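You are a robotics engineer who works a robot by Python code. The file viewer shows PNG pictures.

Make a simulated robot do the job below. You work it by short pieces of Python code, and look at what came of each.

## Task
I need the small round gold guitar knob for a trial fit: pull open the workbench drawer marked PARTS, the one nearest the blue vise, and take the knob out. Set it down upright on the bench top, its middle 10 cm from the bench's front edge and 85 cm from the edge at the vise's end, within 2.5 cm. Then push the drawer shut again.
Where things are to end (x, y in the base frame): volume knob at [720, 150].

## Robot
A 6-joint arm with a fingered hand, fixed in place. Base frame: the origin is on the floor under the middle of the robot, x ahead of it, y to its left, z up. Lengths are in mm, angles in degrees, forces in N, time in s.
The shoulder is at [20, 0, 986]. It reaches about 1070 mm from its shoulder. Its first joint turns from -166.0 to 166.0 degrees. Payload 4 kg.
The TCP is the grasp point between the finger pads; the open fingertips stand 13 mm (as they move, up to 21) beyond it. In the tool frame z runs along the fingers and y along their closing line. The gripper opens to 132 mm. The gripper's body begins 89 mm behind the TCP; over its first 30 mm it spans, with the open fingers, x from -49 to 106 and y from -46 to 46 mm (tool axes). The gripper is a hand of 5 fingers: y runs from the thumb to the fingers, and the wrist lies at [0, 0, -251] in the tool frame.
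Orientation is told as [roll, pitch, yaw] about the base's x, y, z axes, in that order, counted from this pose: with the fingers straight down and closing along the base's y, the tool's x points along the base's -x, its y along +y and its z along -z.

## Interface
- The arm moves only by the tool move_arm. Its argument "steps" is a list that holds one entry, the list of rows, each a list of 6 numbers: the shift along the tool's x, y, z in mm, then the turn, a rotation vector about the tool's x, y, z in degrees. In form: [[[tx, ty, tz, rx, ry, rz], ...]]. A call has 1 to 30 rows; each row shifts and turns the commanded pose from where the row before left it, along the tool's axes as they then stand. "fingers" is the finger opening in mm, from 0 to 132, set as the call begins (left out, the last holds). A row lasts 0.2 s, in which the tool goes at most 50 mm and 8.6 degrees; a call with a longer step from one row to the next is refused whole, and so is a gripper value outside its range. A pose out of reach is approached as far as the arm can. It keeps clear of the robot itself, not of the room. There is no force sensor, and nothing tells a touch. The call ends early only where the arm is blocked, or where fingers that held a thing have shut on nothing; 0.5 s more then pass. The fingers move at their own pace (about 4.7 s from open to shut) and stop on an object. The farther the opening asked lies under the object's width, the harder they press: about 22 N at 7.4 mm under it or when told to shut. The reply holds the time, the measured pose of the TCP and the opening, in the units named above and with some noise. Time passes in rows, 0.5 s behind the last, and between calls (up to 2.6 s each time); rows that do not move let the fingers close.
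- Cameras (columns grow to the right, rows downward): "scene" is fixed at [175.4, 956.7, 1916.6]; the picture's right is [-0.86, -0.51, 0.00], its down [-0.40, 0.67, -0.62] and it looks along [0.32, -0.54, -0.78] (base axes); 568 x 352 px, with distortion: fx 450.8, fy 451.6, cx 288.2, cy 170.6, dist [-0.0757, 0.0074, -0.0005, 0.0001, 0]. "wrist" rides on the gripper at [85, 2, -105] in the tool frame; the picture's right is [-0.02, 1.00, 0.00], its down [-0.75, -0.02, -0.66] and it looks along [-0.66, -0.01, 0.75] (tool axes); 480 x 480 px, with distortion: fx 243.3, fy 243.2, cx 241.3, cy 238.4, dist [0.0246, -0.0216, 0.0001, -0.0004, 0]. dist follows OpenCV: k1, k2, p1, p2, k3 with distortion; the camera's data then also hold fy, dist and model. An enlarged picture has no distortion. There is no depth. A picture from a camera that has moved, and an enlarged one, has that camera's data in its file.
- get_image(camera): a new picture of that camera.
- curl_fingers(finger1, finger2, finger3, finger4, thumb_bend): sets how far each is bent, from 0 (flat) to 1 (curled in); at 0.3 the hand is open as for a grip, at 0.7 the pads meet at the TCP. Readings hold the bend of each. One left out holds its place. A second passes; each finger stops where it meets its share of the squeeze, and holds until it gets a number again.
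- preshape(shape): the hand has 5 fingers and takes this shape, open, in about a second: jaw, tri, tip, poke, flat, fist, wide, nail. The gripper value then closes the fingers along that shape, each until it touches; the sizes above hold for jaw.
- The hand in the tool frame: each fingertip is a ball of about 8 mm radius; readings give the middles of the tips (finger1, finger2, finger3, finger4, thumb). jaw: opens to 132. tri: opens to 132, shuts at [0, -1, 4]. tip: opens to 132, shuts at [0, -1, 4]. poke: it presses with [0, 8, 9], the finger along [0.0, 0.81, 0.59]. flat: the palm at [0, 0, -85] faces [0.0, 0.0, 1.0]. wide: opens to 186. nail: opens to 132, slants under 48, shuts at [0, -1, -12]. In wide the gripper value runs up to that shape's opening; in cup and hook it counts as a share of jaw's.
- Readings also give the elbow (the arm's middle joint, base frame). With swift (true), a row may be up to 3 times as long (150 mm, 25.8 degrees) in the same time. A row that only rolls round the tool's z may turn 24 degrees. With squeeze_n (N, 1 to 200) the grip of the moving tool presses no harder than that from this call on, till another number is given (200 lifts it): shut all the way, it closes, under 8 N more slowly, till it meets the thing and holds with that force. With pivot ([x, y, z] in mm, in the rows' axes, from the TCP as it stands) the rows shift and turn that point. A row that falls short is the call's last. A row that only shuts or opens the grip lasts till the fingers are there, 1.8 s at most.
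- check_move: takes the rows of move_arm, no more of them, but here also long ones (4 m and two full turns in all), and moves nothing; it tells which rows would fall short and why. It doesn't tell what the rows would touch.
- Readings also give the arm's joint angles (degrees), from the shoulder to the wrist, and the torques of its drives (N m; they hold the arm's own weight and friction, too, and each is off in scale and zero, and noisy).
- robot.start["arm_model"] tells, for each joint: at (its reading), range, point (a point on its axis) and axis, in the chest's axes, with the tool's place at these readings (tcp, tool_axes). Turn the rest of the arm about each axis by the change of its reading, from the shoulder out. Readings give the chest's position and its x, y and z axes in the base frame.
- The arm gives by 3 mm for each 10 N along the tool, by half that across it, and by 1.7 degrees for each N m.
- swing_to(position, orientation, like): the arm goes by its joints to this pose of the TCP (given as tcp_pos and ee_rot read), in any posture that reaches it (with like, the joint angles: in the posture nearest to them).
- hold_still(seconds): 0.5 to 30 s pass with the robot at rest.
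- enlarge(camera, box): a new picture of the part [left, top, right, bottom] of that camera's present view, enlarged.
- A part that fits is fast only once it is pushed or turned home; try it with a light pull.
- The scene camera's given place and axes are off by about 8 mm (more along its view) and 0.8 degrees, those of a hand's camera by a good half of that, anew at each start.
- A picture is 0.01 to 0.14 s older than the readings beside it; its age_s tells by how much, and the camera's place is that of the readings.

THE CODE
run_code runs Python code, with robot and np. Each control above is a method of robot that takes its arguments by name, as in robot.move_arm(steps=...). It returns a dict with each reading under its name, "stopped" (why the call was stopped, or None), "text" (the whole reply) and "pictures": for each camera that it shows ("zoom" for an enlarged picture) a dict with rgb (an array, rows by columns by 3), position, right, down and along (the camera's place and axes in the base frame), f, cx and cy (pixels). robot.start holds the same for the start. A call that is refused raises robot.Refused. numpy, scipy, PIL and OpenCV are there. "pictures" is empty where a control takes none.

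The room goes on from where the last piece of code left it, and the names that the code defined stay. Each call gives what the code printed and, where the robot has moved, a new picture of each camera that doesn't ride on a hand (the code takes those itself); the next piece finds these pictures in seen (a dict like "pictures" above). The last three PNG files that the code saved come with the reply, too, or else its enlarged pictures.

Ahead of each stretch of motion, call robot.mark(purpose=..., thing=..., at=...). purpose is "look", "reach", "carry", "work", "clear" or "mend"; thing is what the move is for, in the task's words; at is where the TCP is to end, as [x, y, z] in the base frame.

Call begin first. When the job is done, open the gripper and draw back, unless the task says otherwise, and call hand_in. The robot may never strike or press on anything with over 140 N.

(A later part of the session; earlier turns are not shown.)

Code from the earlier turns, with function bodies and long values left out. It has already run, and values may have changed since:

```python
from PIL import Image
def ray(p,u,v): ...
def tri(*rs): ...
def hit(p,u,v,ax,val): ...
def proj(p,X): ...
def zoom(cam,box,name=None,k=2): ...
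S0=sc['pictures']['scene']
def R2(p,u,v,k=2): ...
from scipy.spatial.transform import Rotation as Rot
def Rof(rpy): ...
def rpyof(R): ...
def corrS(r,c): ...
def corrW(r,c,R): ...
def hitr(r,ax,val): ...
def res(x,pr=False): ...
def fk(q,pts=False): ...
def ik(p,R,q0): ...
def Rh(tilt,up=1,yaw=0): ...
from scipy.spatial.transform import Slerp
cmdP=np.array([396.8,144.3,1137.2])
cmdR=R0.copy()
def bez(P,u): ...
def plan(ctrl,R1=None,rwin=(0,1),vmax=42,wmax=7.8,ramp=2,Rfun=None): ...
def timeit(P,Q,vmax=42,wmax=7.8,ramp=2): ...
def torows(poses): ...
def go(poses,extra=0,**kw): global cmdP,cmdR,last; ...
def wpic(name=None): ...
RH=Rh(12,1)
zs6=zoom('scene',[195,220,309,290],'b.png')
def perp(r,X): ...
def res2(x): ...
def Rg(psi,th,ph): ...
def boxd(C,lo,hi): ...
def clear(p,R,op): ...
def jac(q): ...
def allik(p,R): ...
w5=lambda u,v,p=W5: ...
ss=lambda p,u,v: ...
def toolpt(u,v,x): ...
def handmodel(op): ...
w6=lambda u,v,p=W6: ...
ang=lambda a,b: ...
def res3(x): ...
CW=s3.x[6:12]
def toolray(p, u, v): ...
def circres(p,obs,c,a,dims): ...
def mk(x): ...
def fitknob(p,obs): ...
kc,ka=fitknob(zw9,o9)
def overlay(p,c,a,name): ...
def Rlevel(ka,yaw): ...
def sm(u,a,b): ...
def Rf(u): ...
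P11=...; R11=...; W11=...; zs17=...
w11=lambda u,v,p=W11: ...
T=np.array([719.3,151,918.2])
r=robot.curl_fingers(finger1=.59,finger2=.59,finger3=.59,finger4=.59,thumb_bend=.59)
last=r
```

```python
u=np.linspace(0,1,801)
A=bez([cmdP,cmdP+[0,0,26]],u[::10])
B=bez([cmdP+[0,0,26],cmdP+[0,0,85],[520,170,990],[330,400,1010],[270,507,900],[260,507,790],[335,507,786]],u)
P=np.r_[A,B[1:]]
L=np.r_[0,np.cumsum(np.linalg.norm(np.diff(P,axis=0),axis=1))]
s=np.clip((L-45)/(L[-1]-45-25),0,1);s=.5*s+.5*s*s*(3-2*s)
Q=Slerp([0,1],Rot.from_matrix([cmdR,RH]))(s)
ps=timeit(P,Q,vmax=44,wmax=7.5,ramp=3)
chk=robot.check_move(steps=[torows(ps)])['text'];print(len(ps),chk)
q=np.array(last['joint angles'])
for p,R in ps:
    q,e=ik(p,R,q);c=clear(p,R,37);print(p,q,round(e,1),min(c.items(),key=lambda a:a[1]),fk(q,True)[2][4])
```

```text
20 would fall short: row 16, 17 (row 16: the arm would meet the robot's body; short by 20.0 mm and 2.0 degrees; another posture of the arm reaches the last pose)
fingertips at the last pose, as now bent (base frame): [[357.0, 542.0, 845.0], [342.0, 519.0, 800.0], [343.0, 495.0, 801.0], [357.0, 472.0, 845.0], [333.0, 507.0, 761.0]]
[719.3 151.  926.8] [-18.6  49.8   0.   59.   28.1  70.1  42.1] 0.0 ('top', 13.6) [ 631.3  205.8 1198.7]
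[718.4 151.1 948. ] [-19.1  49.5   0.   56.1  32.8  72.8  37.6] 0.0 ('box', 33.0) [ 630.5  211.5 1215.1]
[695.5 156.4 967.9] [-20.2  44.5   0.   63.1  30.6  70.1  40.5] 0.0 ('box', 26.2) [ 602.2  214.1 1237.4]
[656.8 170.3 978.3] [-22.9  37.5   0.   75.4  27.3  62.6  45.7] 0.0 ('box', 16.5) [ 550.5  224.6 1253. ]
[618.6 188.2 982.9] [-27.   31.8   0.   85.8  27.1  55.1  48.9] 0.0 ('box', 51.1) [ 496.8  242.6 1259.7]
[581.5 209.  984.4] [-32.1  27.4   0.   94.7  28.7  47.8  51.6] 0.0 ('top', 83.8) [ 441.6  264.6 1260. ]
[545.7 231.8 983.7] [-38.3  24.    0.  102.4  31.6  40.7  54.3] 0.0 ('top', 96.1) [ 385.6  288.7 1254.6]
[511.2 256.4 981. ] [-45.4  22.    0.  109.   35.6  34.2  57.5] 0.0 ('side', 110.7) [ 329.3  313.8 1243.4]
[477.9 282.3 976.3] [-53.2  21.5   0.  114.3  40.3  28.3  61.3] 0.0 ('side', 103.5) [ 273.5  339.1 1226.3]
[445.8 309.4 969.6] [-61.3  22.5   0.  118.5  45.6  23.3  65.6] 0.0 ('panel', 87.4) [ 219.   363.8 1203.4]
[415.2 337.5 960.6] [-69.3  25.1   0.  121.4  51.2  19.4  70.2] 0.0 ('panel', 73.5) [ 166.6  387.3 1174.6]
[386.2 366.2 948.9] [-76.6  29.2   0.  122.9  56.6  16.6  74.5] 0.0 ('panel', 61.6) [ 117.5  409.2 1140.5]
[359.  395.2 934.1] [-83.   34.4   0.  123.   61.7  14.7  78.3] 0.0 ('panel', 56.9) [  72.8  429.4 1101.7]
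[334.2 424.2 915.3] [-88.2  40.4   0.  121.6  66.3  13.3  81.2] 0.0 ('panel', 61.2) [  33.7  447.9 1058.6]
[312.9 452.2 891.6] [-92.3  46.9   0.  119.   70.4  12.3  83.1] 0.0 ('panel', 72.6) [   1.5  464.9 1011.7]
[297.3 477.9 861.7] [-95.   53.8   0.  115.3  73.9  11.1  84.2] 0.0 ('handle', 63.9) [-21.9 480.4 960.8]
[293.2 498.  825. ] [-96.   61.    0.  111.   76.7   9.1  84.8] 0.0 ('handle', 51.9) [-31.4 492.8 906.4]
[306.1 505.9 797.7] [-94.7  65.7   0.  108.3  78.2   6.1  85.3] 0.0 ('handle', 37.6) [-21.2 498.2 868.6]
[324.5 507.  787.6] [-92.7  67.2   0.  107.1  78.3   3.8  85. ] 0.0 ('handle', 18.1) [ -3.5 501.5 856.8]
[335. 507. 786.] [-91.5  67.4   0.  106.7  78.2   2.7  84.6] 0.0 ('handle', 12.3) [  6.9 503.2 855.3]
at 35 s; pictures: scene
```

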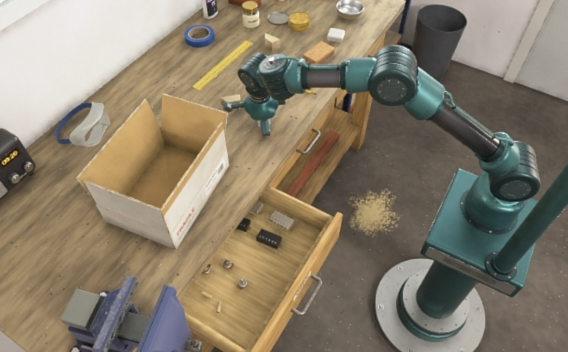

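```python
B=bez([cmdP+[0,0,26],cmdP+[0,0,80],[520,110,990],[350,400,1010],[305,507,900],[298,507,790],[338,507,786]],u)
P=np.r_[A,B[1:]]
L=np.r_[0,np.cumsum(np.linalg.norm(np.diff(P,axis=0),axis=1))]
s=np.clip((L-55)/(L[-1]-55-10),0,1);s=.5*s+.5*s*s*(3-2*s)
Q=Slerp([0,1],Rot.from_matrix([cmdR,RH]))(s)
ps=timeit(P,Q,vmax=44,wmax=7.5,ramp=3)
chk=robot.check_move(steps=[torows(ps)])['text'];print(len(ps),chk)
q=np.array(last['joint angles']);ok='every row' in chk
for i,(p,R) in enumerate(ps):
    q,e=ik(p,R,q);c=clear(p,R,37);print(p,q,round(e,1),min(c.items(),key=lambda a:a[1]))
    ok&=e<.5 and q[0]>-93.3 and min(c.values())>(18 if 0<i<len(ps)-3 else 7)
if ok:
    robot.mark(purpose='reach',thing='front of the drawer marked PARTS',at=[338,507,786])
    go(ps)
    W15=wpic('a.png')
    uv=proj(S0,[720,150,905])
    zs18=zoom('scene',[int(uv[0]-47),int(uv[1]-29),int(uv[0]+47),int(uv[1]+29)],'b.png')
    zs19=zoom('scene',[190,186,370,351],'c.png')
```

```text
19 every row is in reach
fingertips at the last pose, as now bent (base frame): [[360.0, 542.0, 845.0], [345.0, 519.0, 800.0], [346.0, 495.0, 801.0], [360.0, 472.0, 845.0], [336.0, 507.0, 761.0]]
[719.3 151.  927.1] [-18.6  49.8   0.   58.9  28.1  70.1  42. ] 0.0 ('top', 13.8)
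[718.  150.8 948.6] [-19.1  49.4   0.   56.3  32.8  72.8  37.6] 0.0 ('box', 33.3)
[692.6 151.2 967.4] [-19.6  44.1   0.   64.   29.5  70.2  41.3] 0.0 ('box', 32.1)
[651.5 160.6 977.4] [-22.1  36.6   0.   77.2  26.   62.2  46.4] 0.0 ('box', 27.2)
[611.6 176.9 981.7] [-26.1  30.6   0.   88.1  26.   54.3  49.4] 0.0 ('box', 59.0)
[573.7 198.  982.8] [-31.4  26.1   0.   97.3  27.8  46.6  52. ] 0.0 ('top', 83.4)
[538.  222.6 981.4] [-38.   22.8   0.  105.   31.1  39.3  54.9] 0.0 ('top', 97.9)
[504.3 249.7 977.8] [-45.6  21.1   0.  111.4  35.4  32.5  58.3] 0.0 ('side', 108.0)
[472.6 278.8 972.1] [-53.9  21.2   0.  116.4  40.6  26.4  62.3] 0.0 ('side', 98.9)
[442.9 309.4 964. ] [-62.2  23.    0.  120.   46.3  21.3  66.7] 0.0 ('panel', 80.9)
[415.1 341.  953.3] [-70.1  26.5   0.  122.2  52.1  17.3  71.3] 0.0 ('panel', 65.7)
[389.5 373.2 939.6] [-77.1  31.4   0.  122.9  57.7  14.3  75.4] 0.0 ('panel', 51.2)
[366.1 405.4 922.3] [-83.   37.3   0.  122.1  63.   12.1  78.8] 0.0 ('panel', 42.4)
[345.6 436.8 900.5] [-87.5  44.    0.  119.9  67.7  10.5  81.2] 0.0 ('panel', 43.7)
[329.1 466.1 873.2] [-90.8  51.    0.  116.5  71.9   9.   82.6] 0.0 ('panel', 51.3)
[318.8 490.6 839.1] [-92.8  58.2   0.  112.2  75.3   7.3  83.5] 0.0 ('handle', 32.5)
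[319.  503.1 809.3] [-93.1  63.6   0.  109.   77.2   5.5  84.2] 0.0 ('handle', 25.1)
[328.3 506.8 790.4] [-92.3  66.8   0.  107.2  78.2   3.5  84.7] 0.0 ('handle', 18.6)
[338. 507. 786.] [-91.2  67.4   0.  106.7  78.2   2.4  84.5] 0.0 ('handle', 11.8)
t: 38.9
tcp_pos: [338.7, 507.1, 786.0]
ee_rot: [78.1, -0.1, -89.8]
grip_width: 63.5
shape: fingers
bend: [0.49, 0.59, 0.59, 0.59, 0.59]
fingertips: [[34.7, 41.4, 11.2], [12.2, 25.3, 4.5], [-12.6, 26.4, 6.0], [-35.6, 26.9, 5.8], [-0.3, -28.5, 2.9]]
joint angles: [-91.1, 67.4, 0.0, 106.6, 78.2, 2.2, 84.3]
joint torques: [-0.47, -33.22, 1.57, -1.97, 2.46, -0.26, 0.08]
elbow: [11.5, 433.6, 1122.6]
joints allow a turn about the tool's z of: [80.0, -250.0]
chest position: [-0.5, 0.7, 985.5]
chest axes: [[1.0, 0.0001, 0.0], [-0.0001, 1.0, 0.0], [0.0, 0.0, 1.0]]
stopped None cmd [338. 507. 786.] [ 78.   0. -90.] rot err [-0.1 -0.1  0.2]
at 39 s; pictures: scene, a.png, b.png, c.png
```

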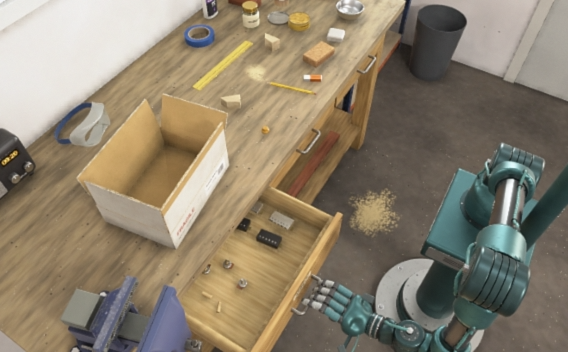

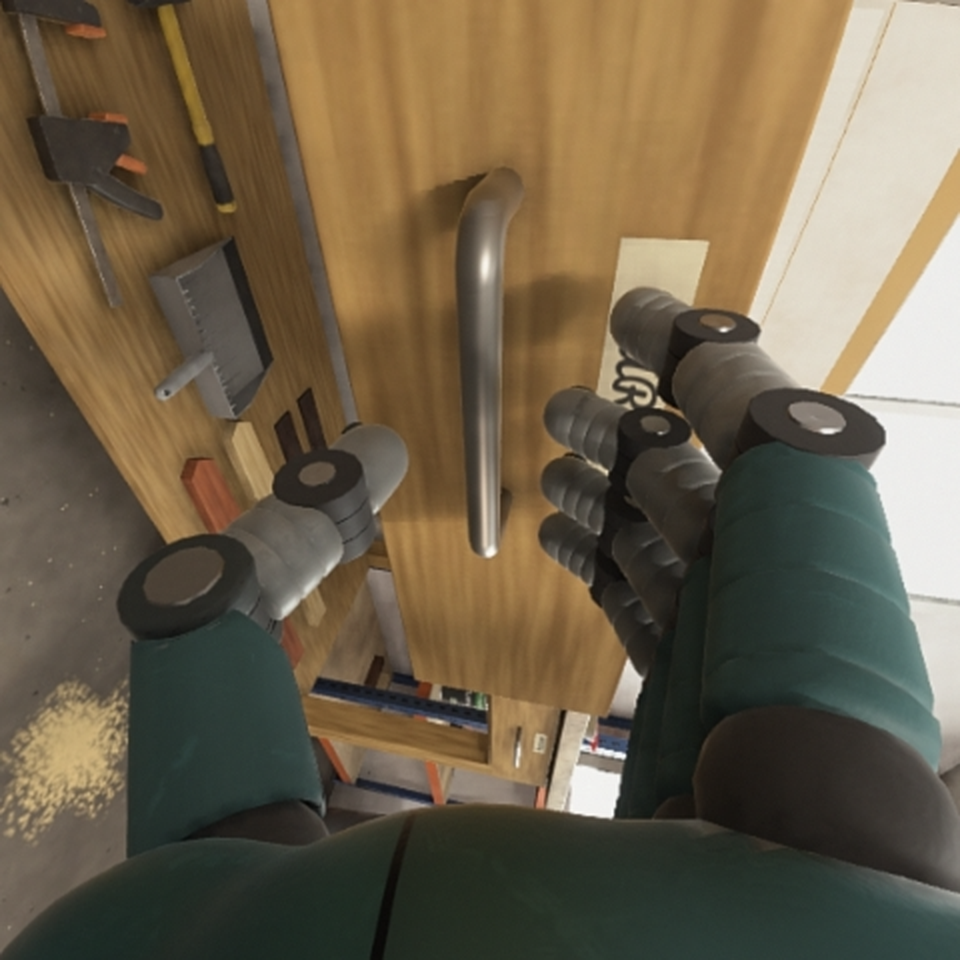

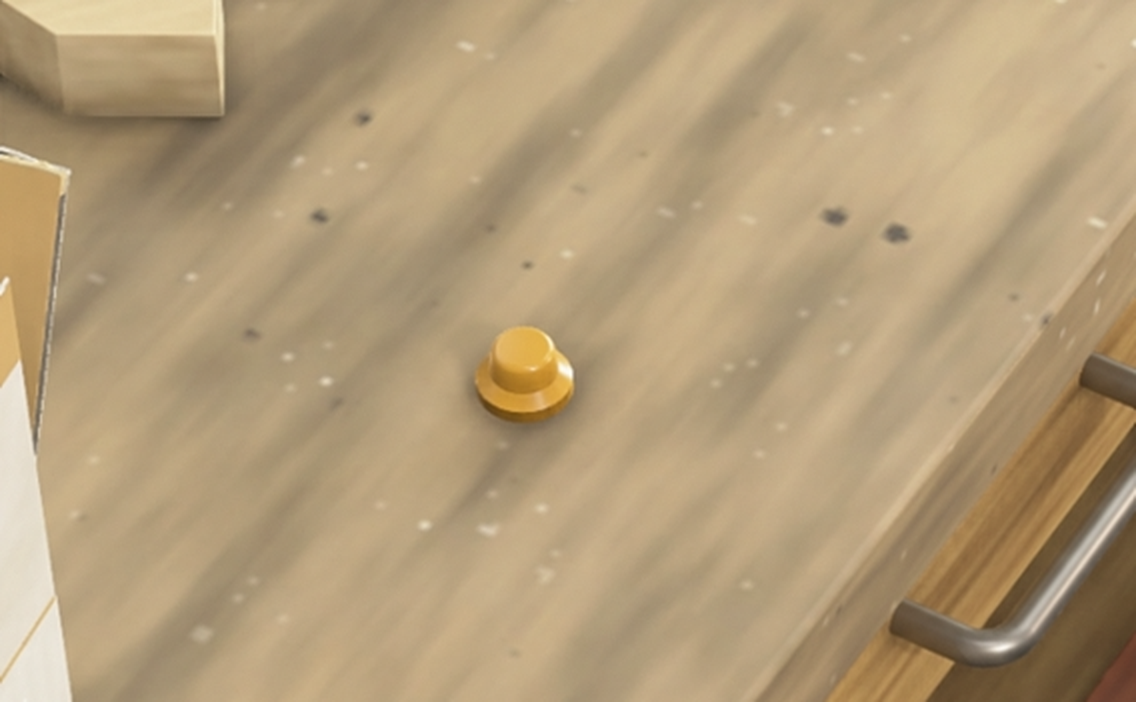

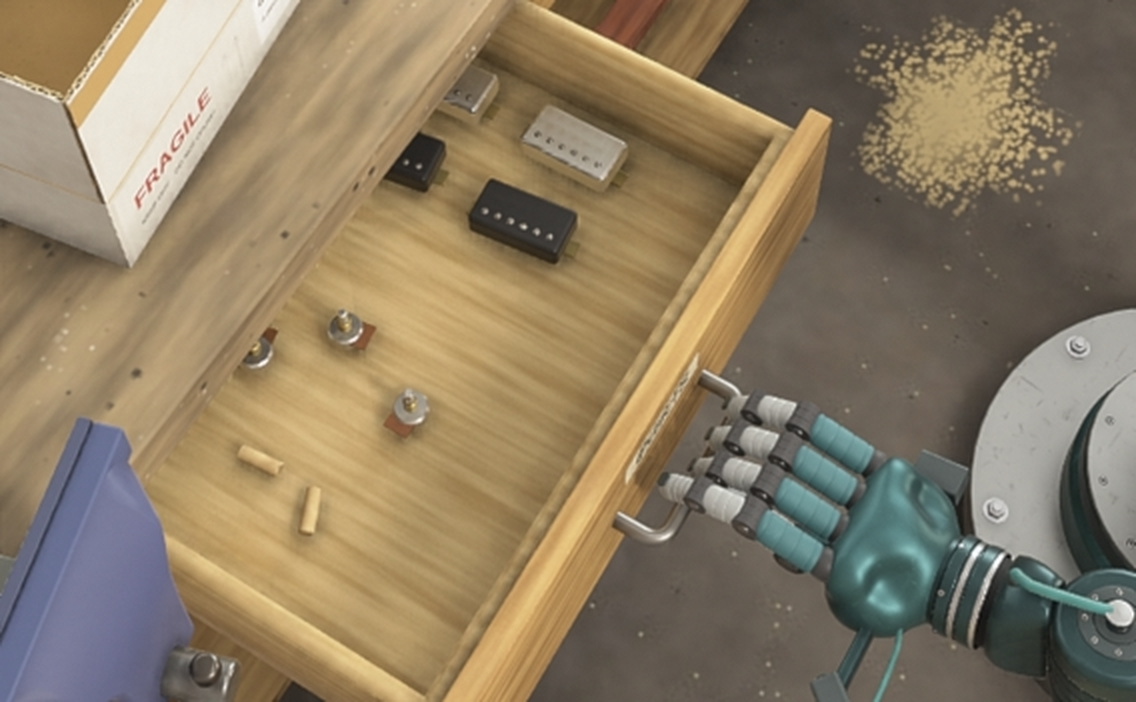

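```python
print('knob',hitr(ss(zs18,524,347),2,915),'edge',hitr(ss(zs18,950,447),2,900))
robot.mark(purpose='work',thing='drawer marked PARTS',at=[622,507,781])
xs=[346,354,362,371,383,399]+list(np.linspace(399,588,10)[1:])+[603,613,619,622]
ps=[(np.array([x,507,max(781,786-(x-338)/4)]),RH) for x in xs]
go(ps,squeeze_n=30)
W16=wpic('a.png')
zs20=zoom('scene',[195,220,309,290],'b.png')
```

```text
knob [721.8 149.8 915. ] edge [617.4 111.2 900. ]
t: 43.2
tcp_pos: [620.4, 507.7, 781.8]
ee_rot: [78.1, 0.0, -89.9]
grip_width: 49.9
shape: fingers
bend: [0.59, 0.59, 0.59, 0.58, 0.59]
fingertips: [[34.5, 26.0, 5.4], [12.2, 25.3, 4.5], [-12.3, 26.2, 4.9], [-35.6, 26.9, 5.8], [-0.3, -28.5, 2.9]]
joint angles: [-62.2, 71.4, 0.0, 83.0, 66.2, -19.0, 57.4]
joint torques: [2.42, -37.09, 2.03, -6.4, 1.8, -0.91, 0.1]
elbow: [226.8, 392.2, 1090.7]
joints allow a turn about the tool's z of: [110.0, -230.0]
chest position: [-0.6, 0.7, 985.5]
chest axes: [[1.0, 0.0, 0.0001], [0.0, 1.0, 0.0], [-0.0001, 0.0, 1.0]]
stopped None cmd [622 507 781] [ 78.  -0. -90.] rot err [ 0.  -0.1  0.1]
at 43 s; pictures: scene, a.png, b.png
```

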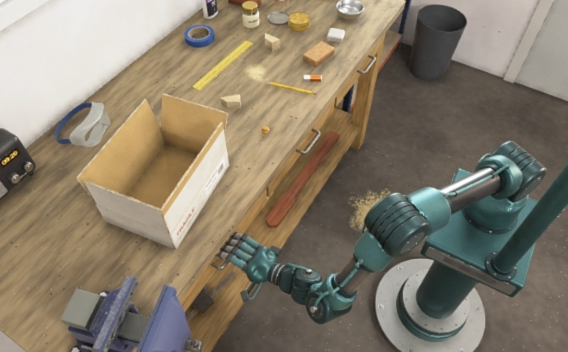

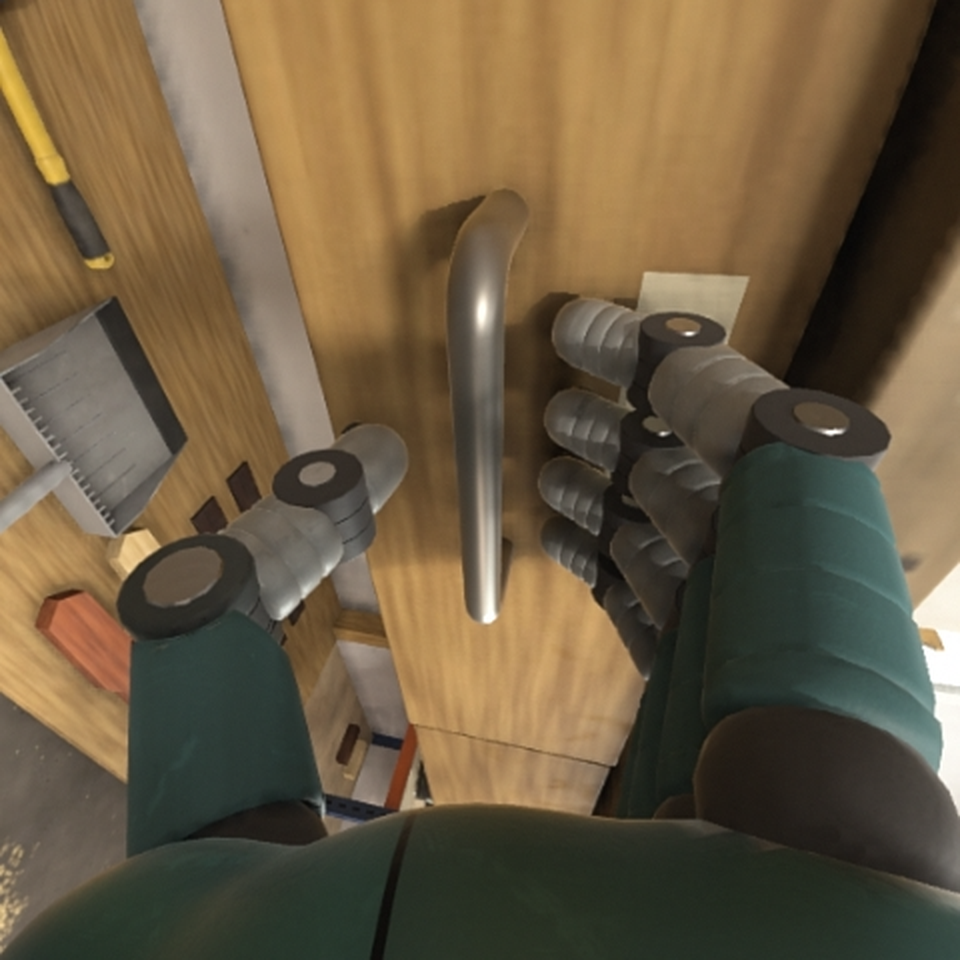

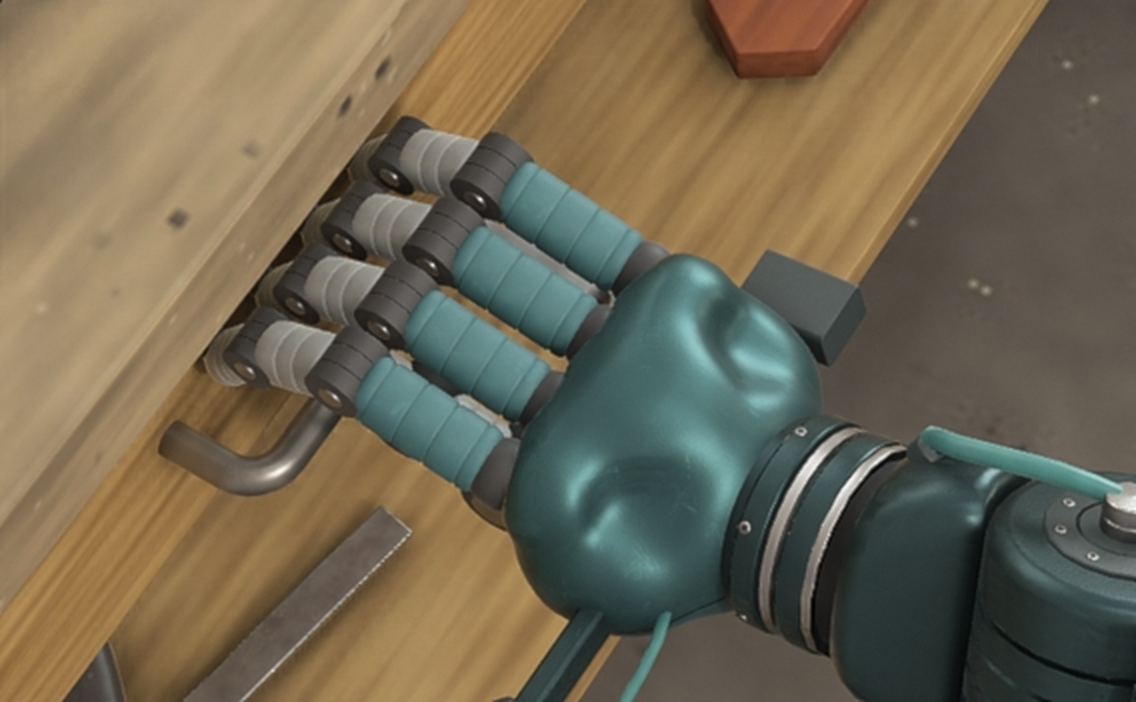

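```python
print(hitr(ss(zs20,250,495),2,783)-hitr(ss(zs6,232,485),2,783))
robot.mark(purpose='work',thing='drawer marked PARTS',at=[630,507,781])
go([(np.array([626.5,507,781]),RH),(np.array([630.,507,781]),RH)])
W17=wpic('a.png')
zs21=zoom('scene',[195,220,309,290],'b.png')
```

```text
[-6.1 -0.1  0. ]
t: 44.1
tcp_pos: [624.7, 507.4, 781.6]
ee_rot: [78.5, -0.1, -90.1]
grip_width: 49.9
shape: fingers
bend: [0.6, 0.59, 0.59, 0.6, 0.59]
fingertips: [[34.5, 26.0, 5.4], [12.2, 25.3, 4.5], [-12.3, 26.2, 4.9], [-35.5, 24.8, 5.2], [-0.3, -28.5, 2.9]]
joint angles: [-61.7, 71.7, 0.0, 81.7, 65.8, -18.9, 56.3]
joint torques: [3.2, -36.36, 1.93, -7.01, 1.63, -1.17, 0.04]
elbow: [230.9, 391.0, 1092.3]
joints allow a turn about the tool's z of: [110.0, -220.0]
chest position: [-0.7, 0.6, 985.5]
chest axes: [[1.0, 0.0, 0.0002], [0.0, 1.0, 0.0001], [-0.0002, -0.0001, 1.0]]
stopped None cmd [630. 507. 781.] [ 78.  -0. -90.] rot err [-0.1 -0.5 -0.1]
at 44 s; pictures: scene, a.png, b.png
```

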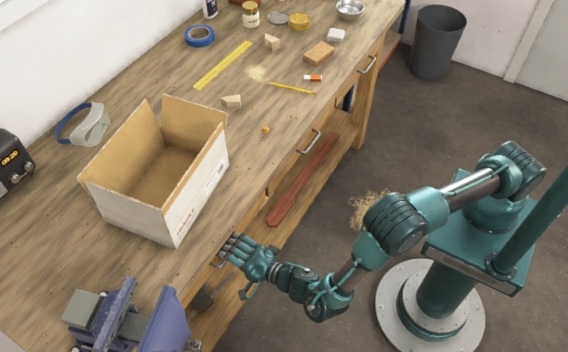

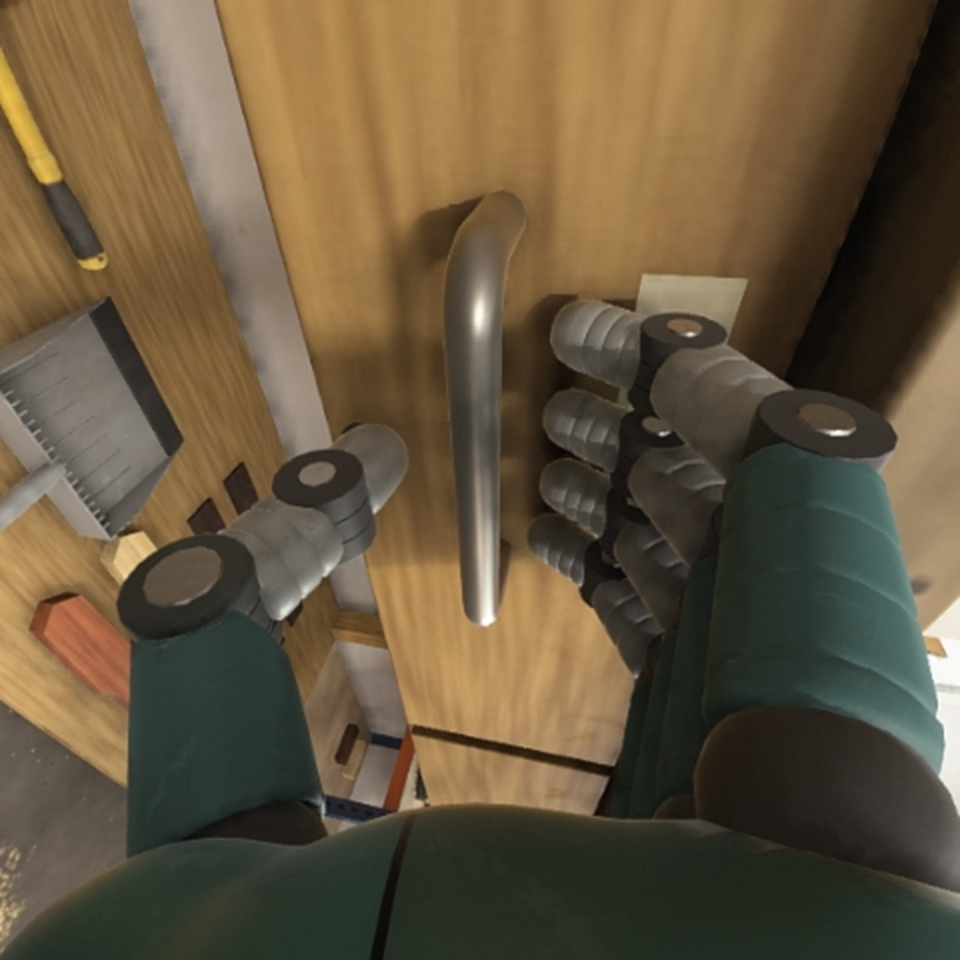

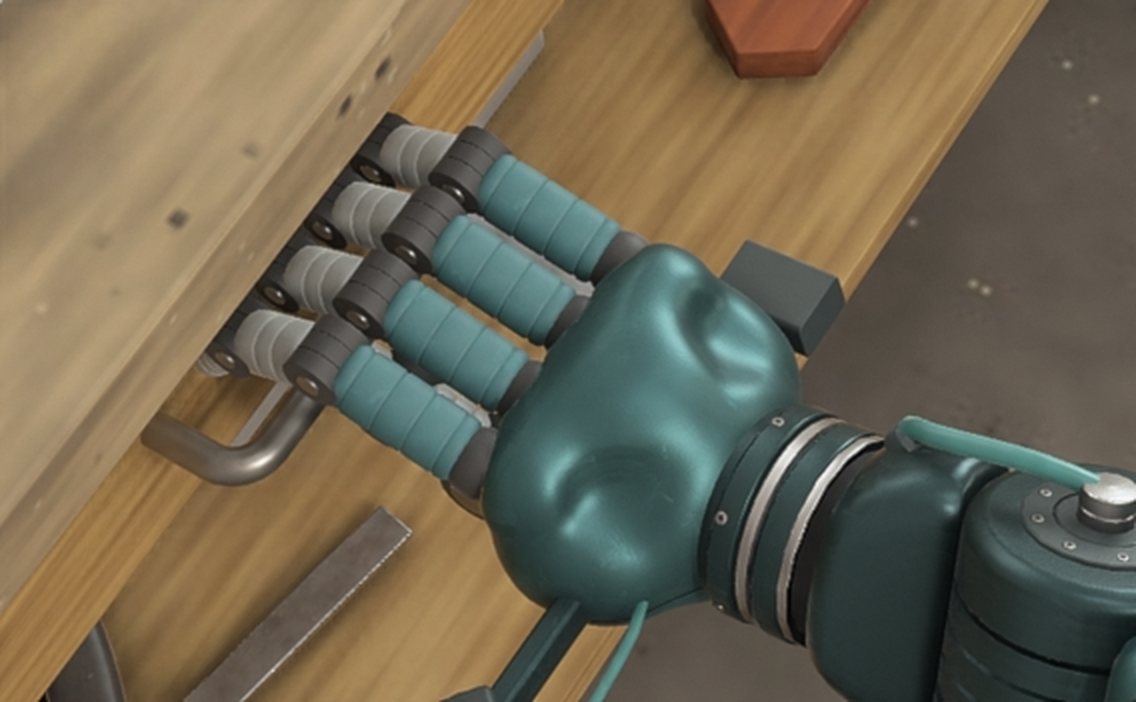

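```python
robot.mark(purpose='clear',thing='drawer marked PARTS',at=[440,500,850])
go(plan([[565,507,788]],vmax=35,ramp=1))
go(plan([[500,507,798],[440,500,850]],vmax=14,ramp=1),fingers=132)
zs22=zoom('scene',[195,220,309,290],'a.png')
uv=proj(S0,[720,150,905])
zs23=zoom('scene',[int(uv[0]-47),int(uv[1]-29),int(uv[0]+47),int(uv[1]+29)],'b.png')
S1=robot.get_image(camera='scene')['pictures']['scene']
Image.fromarray(np.vstack([S0['rgb'],S1['rgb']])).resize((1136,1408),Image.LANCZOS).save('c.png')
```

```text
t: 45.2
tcp_pos: [565.1, 507.0, 788.2]
ee_rot: [78.0, -0.1, -89.8]
grip_width: 49.8
shape: fingers
bend: [0.59, 0.59, 0.59, 0.59, 0.59]
fingertips: [[34.5, 26.0, 5.4], [12.2, 25.3, 4.5], [-12.3, 26.2, 4.9], [-33.3, 26.3, 5.8], [-0.3, -28.5, 2.9]]
joint angles: [-67.2, 69.2, 0.0, 90.5, 70.0, -16.7, 64.2]
joint torques: [0.09, -35.14, 2.02, -5.17, 2.33, -0.57, 0.07]
elbow: [190.9, 406.0, 1107.7]
joints allow a turn about the tool's z of: [100.0, -230.0]
chest position: [-0.5, 0.7, 985.5]
chest axes: [[1.0, 0.0, 0.0], [0.0, 1.0, 0.0], [0.0, 0.0, 1.0]]
stopped None cmd [565. 507. 788.] [ 78.   0. -90.] rot err [-0.1 -0.   0.2]
t: 48.0
tcp_pos: [439.4, 499.2, 850.6]
ee_rot: [78.0, -0.1, -89.8]
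grip_width: 132.1
shape: tip
bend: [0.01, 0.3, 0.3, 0.01, 0.27]
fingertips: [[35.4, 102.1, -11.3], [11.5, 73.4, 5.3], [-12.5, 74.2, 4.9], [-35.0, 102.8, -11.6], [-0.5, -76.0, 2.9]]
joint angles: [-79.7, 59.9, 0.0, 106.5, 75.8, -7.1, 74.4]
joint torques: [0.43, -32.47, 1.98, -3.92, 2.34, -0.27, 0.04]
elbow: [95.0, 408.1, 1178.9]
joints allow a turn about the tool's z of: [90.0, -240.0]
chest position: [-0.5, 0.7, 985.5]
chest axes: [[1.0, 0.0, 0.0], [0.0, 1.0, 0.0], [0.0, 0.0, 1.0]]
stopped None cmd [440. 500. 850.] [ 78.  -0. -90.] rot err [-0.1 -0.   0.2]
at 48 s; pictures: scene, a.png, b.png, c.png
```

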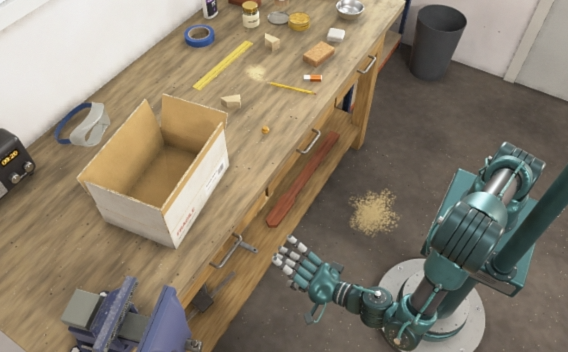

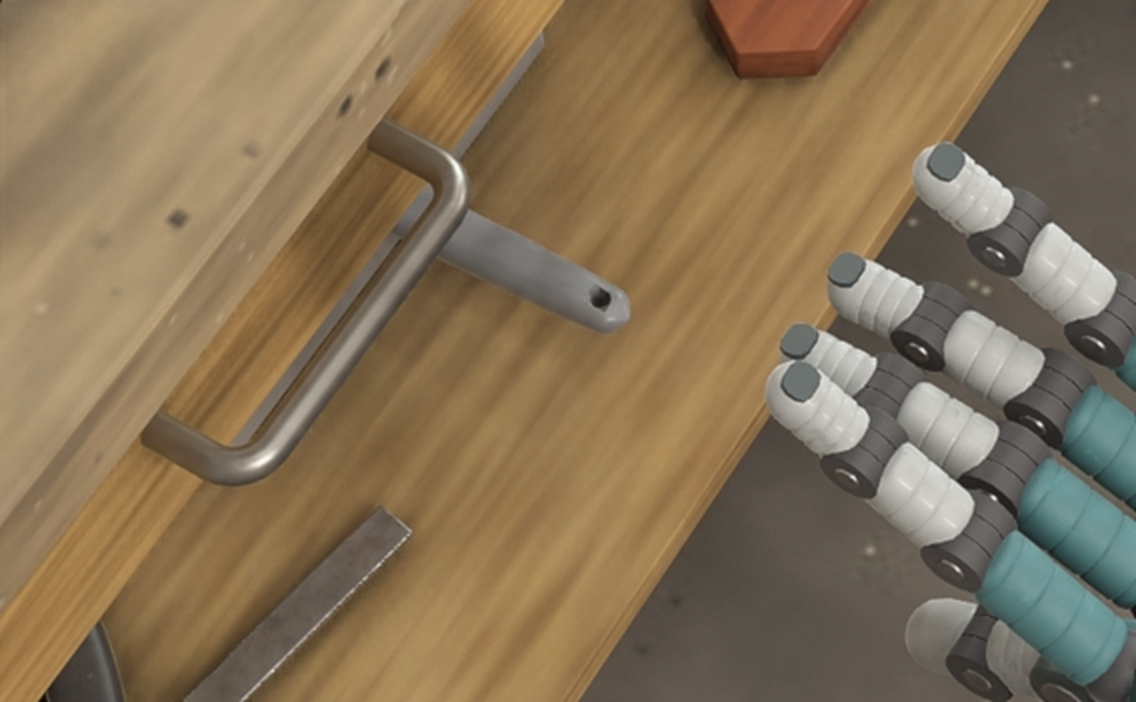

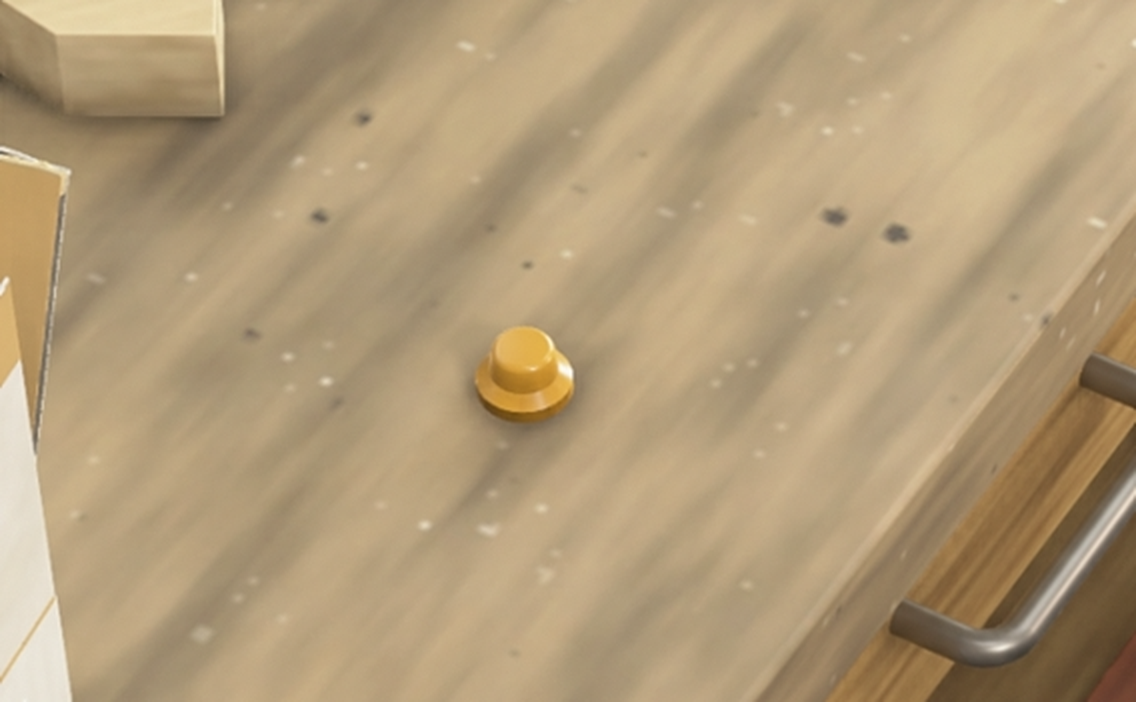

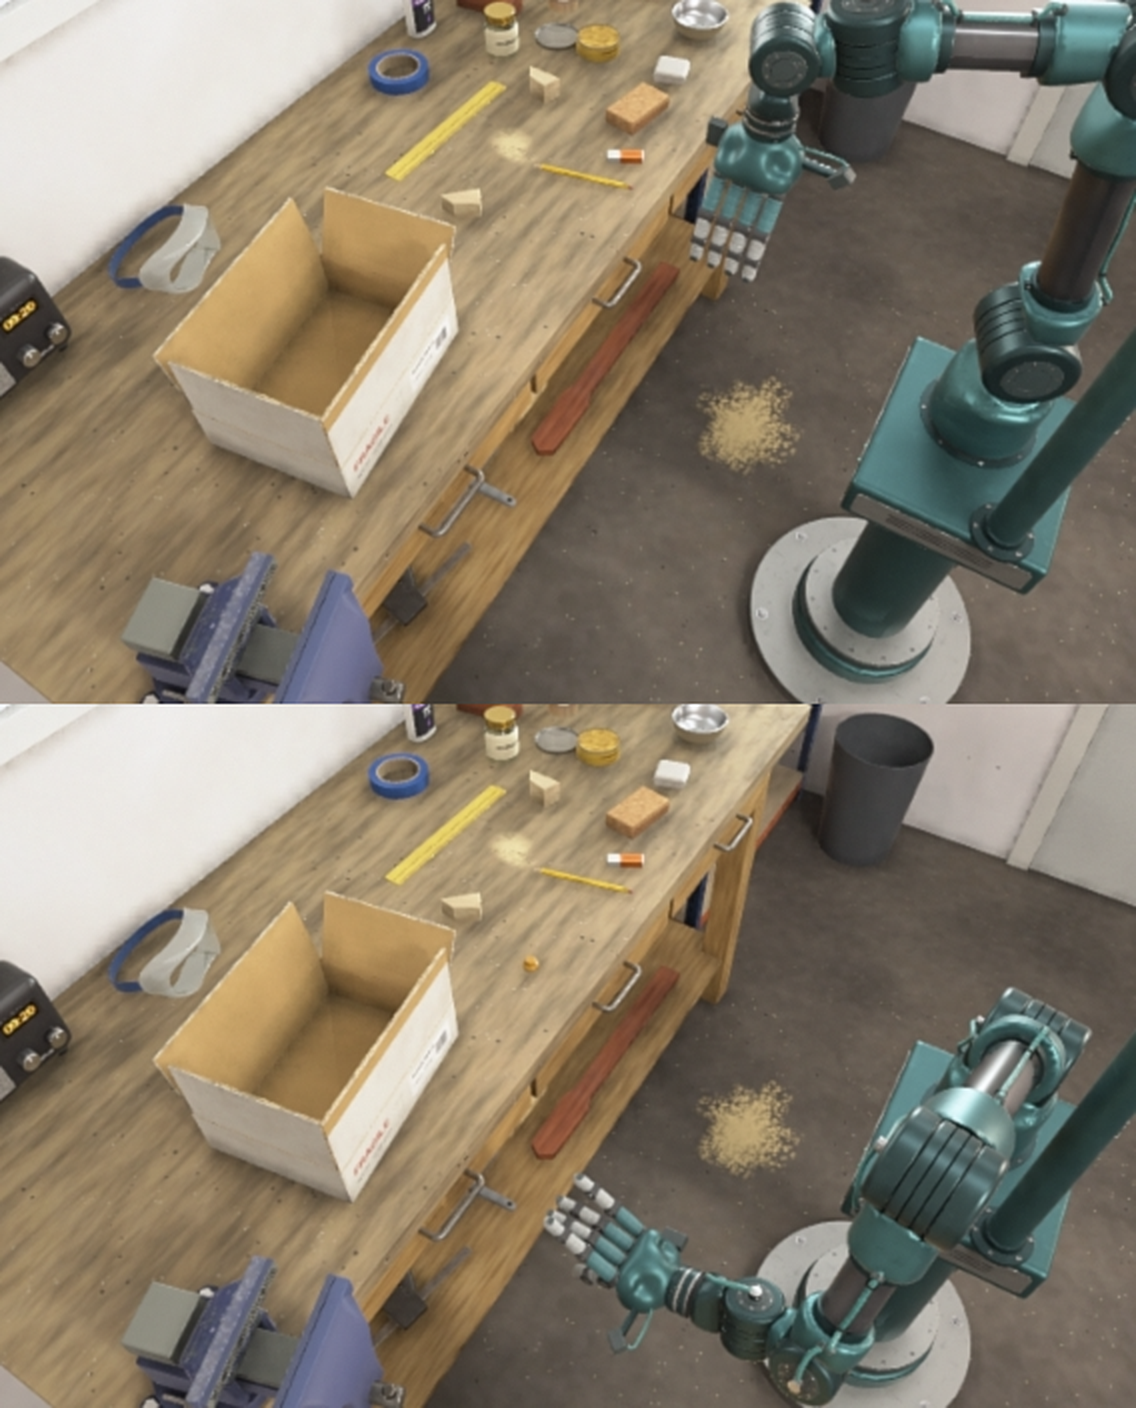

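Request:
hand_in()

```text
Handed in.
```

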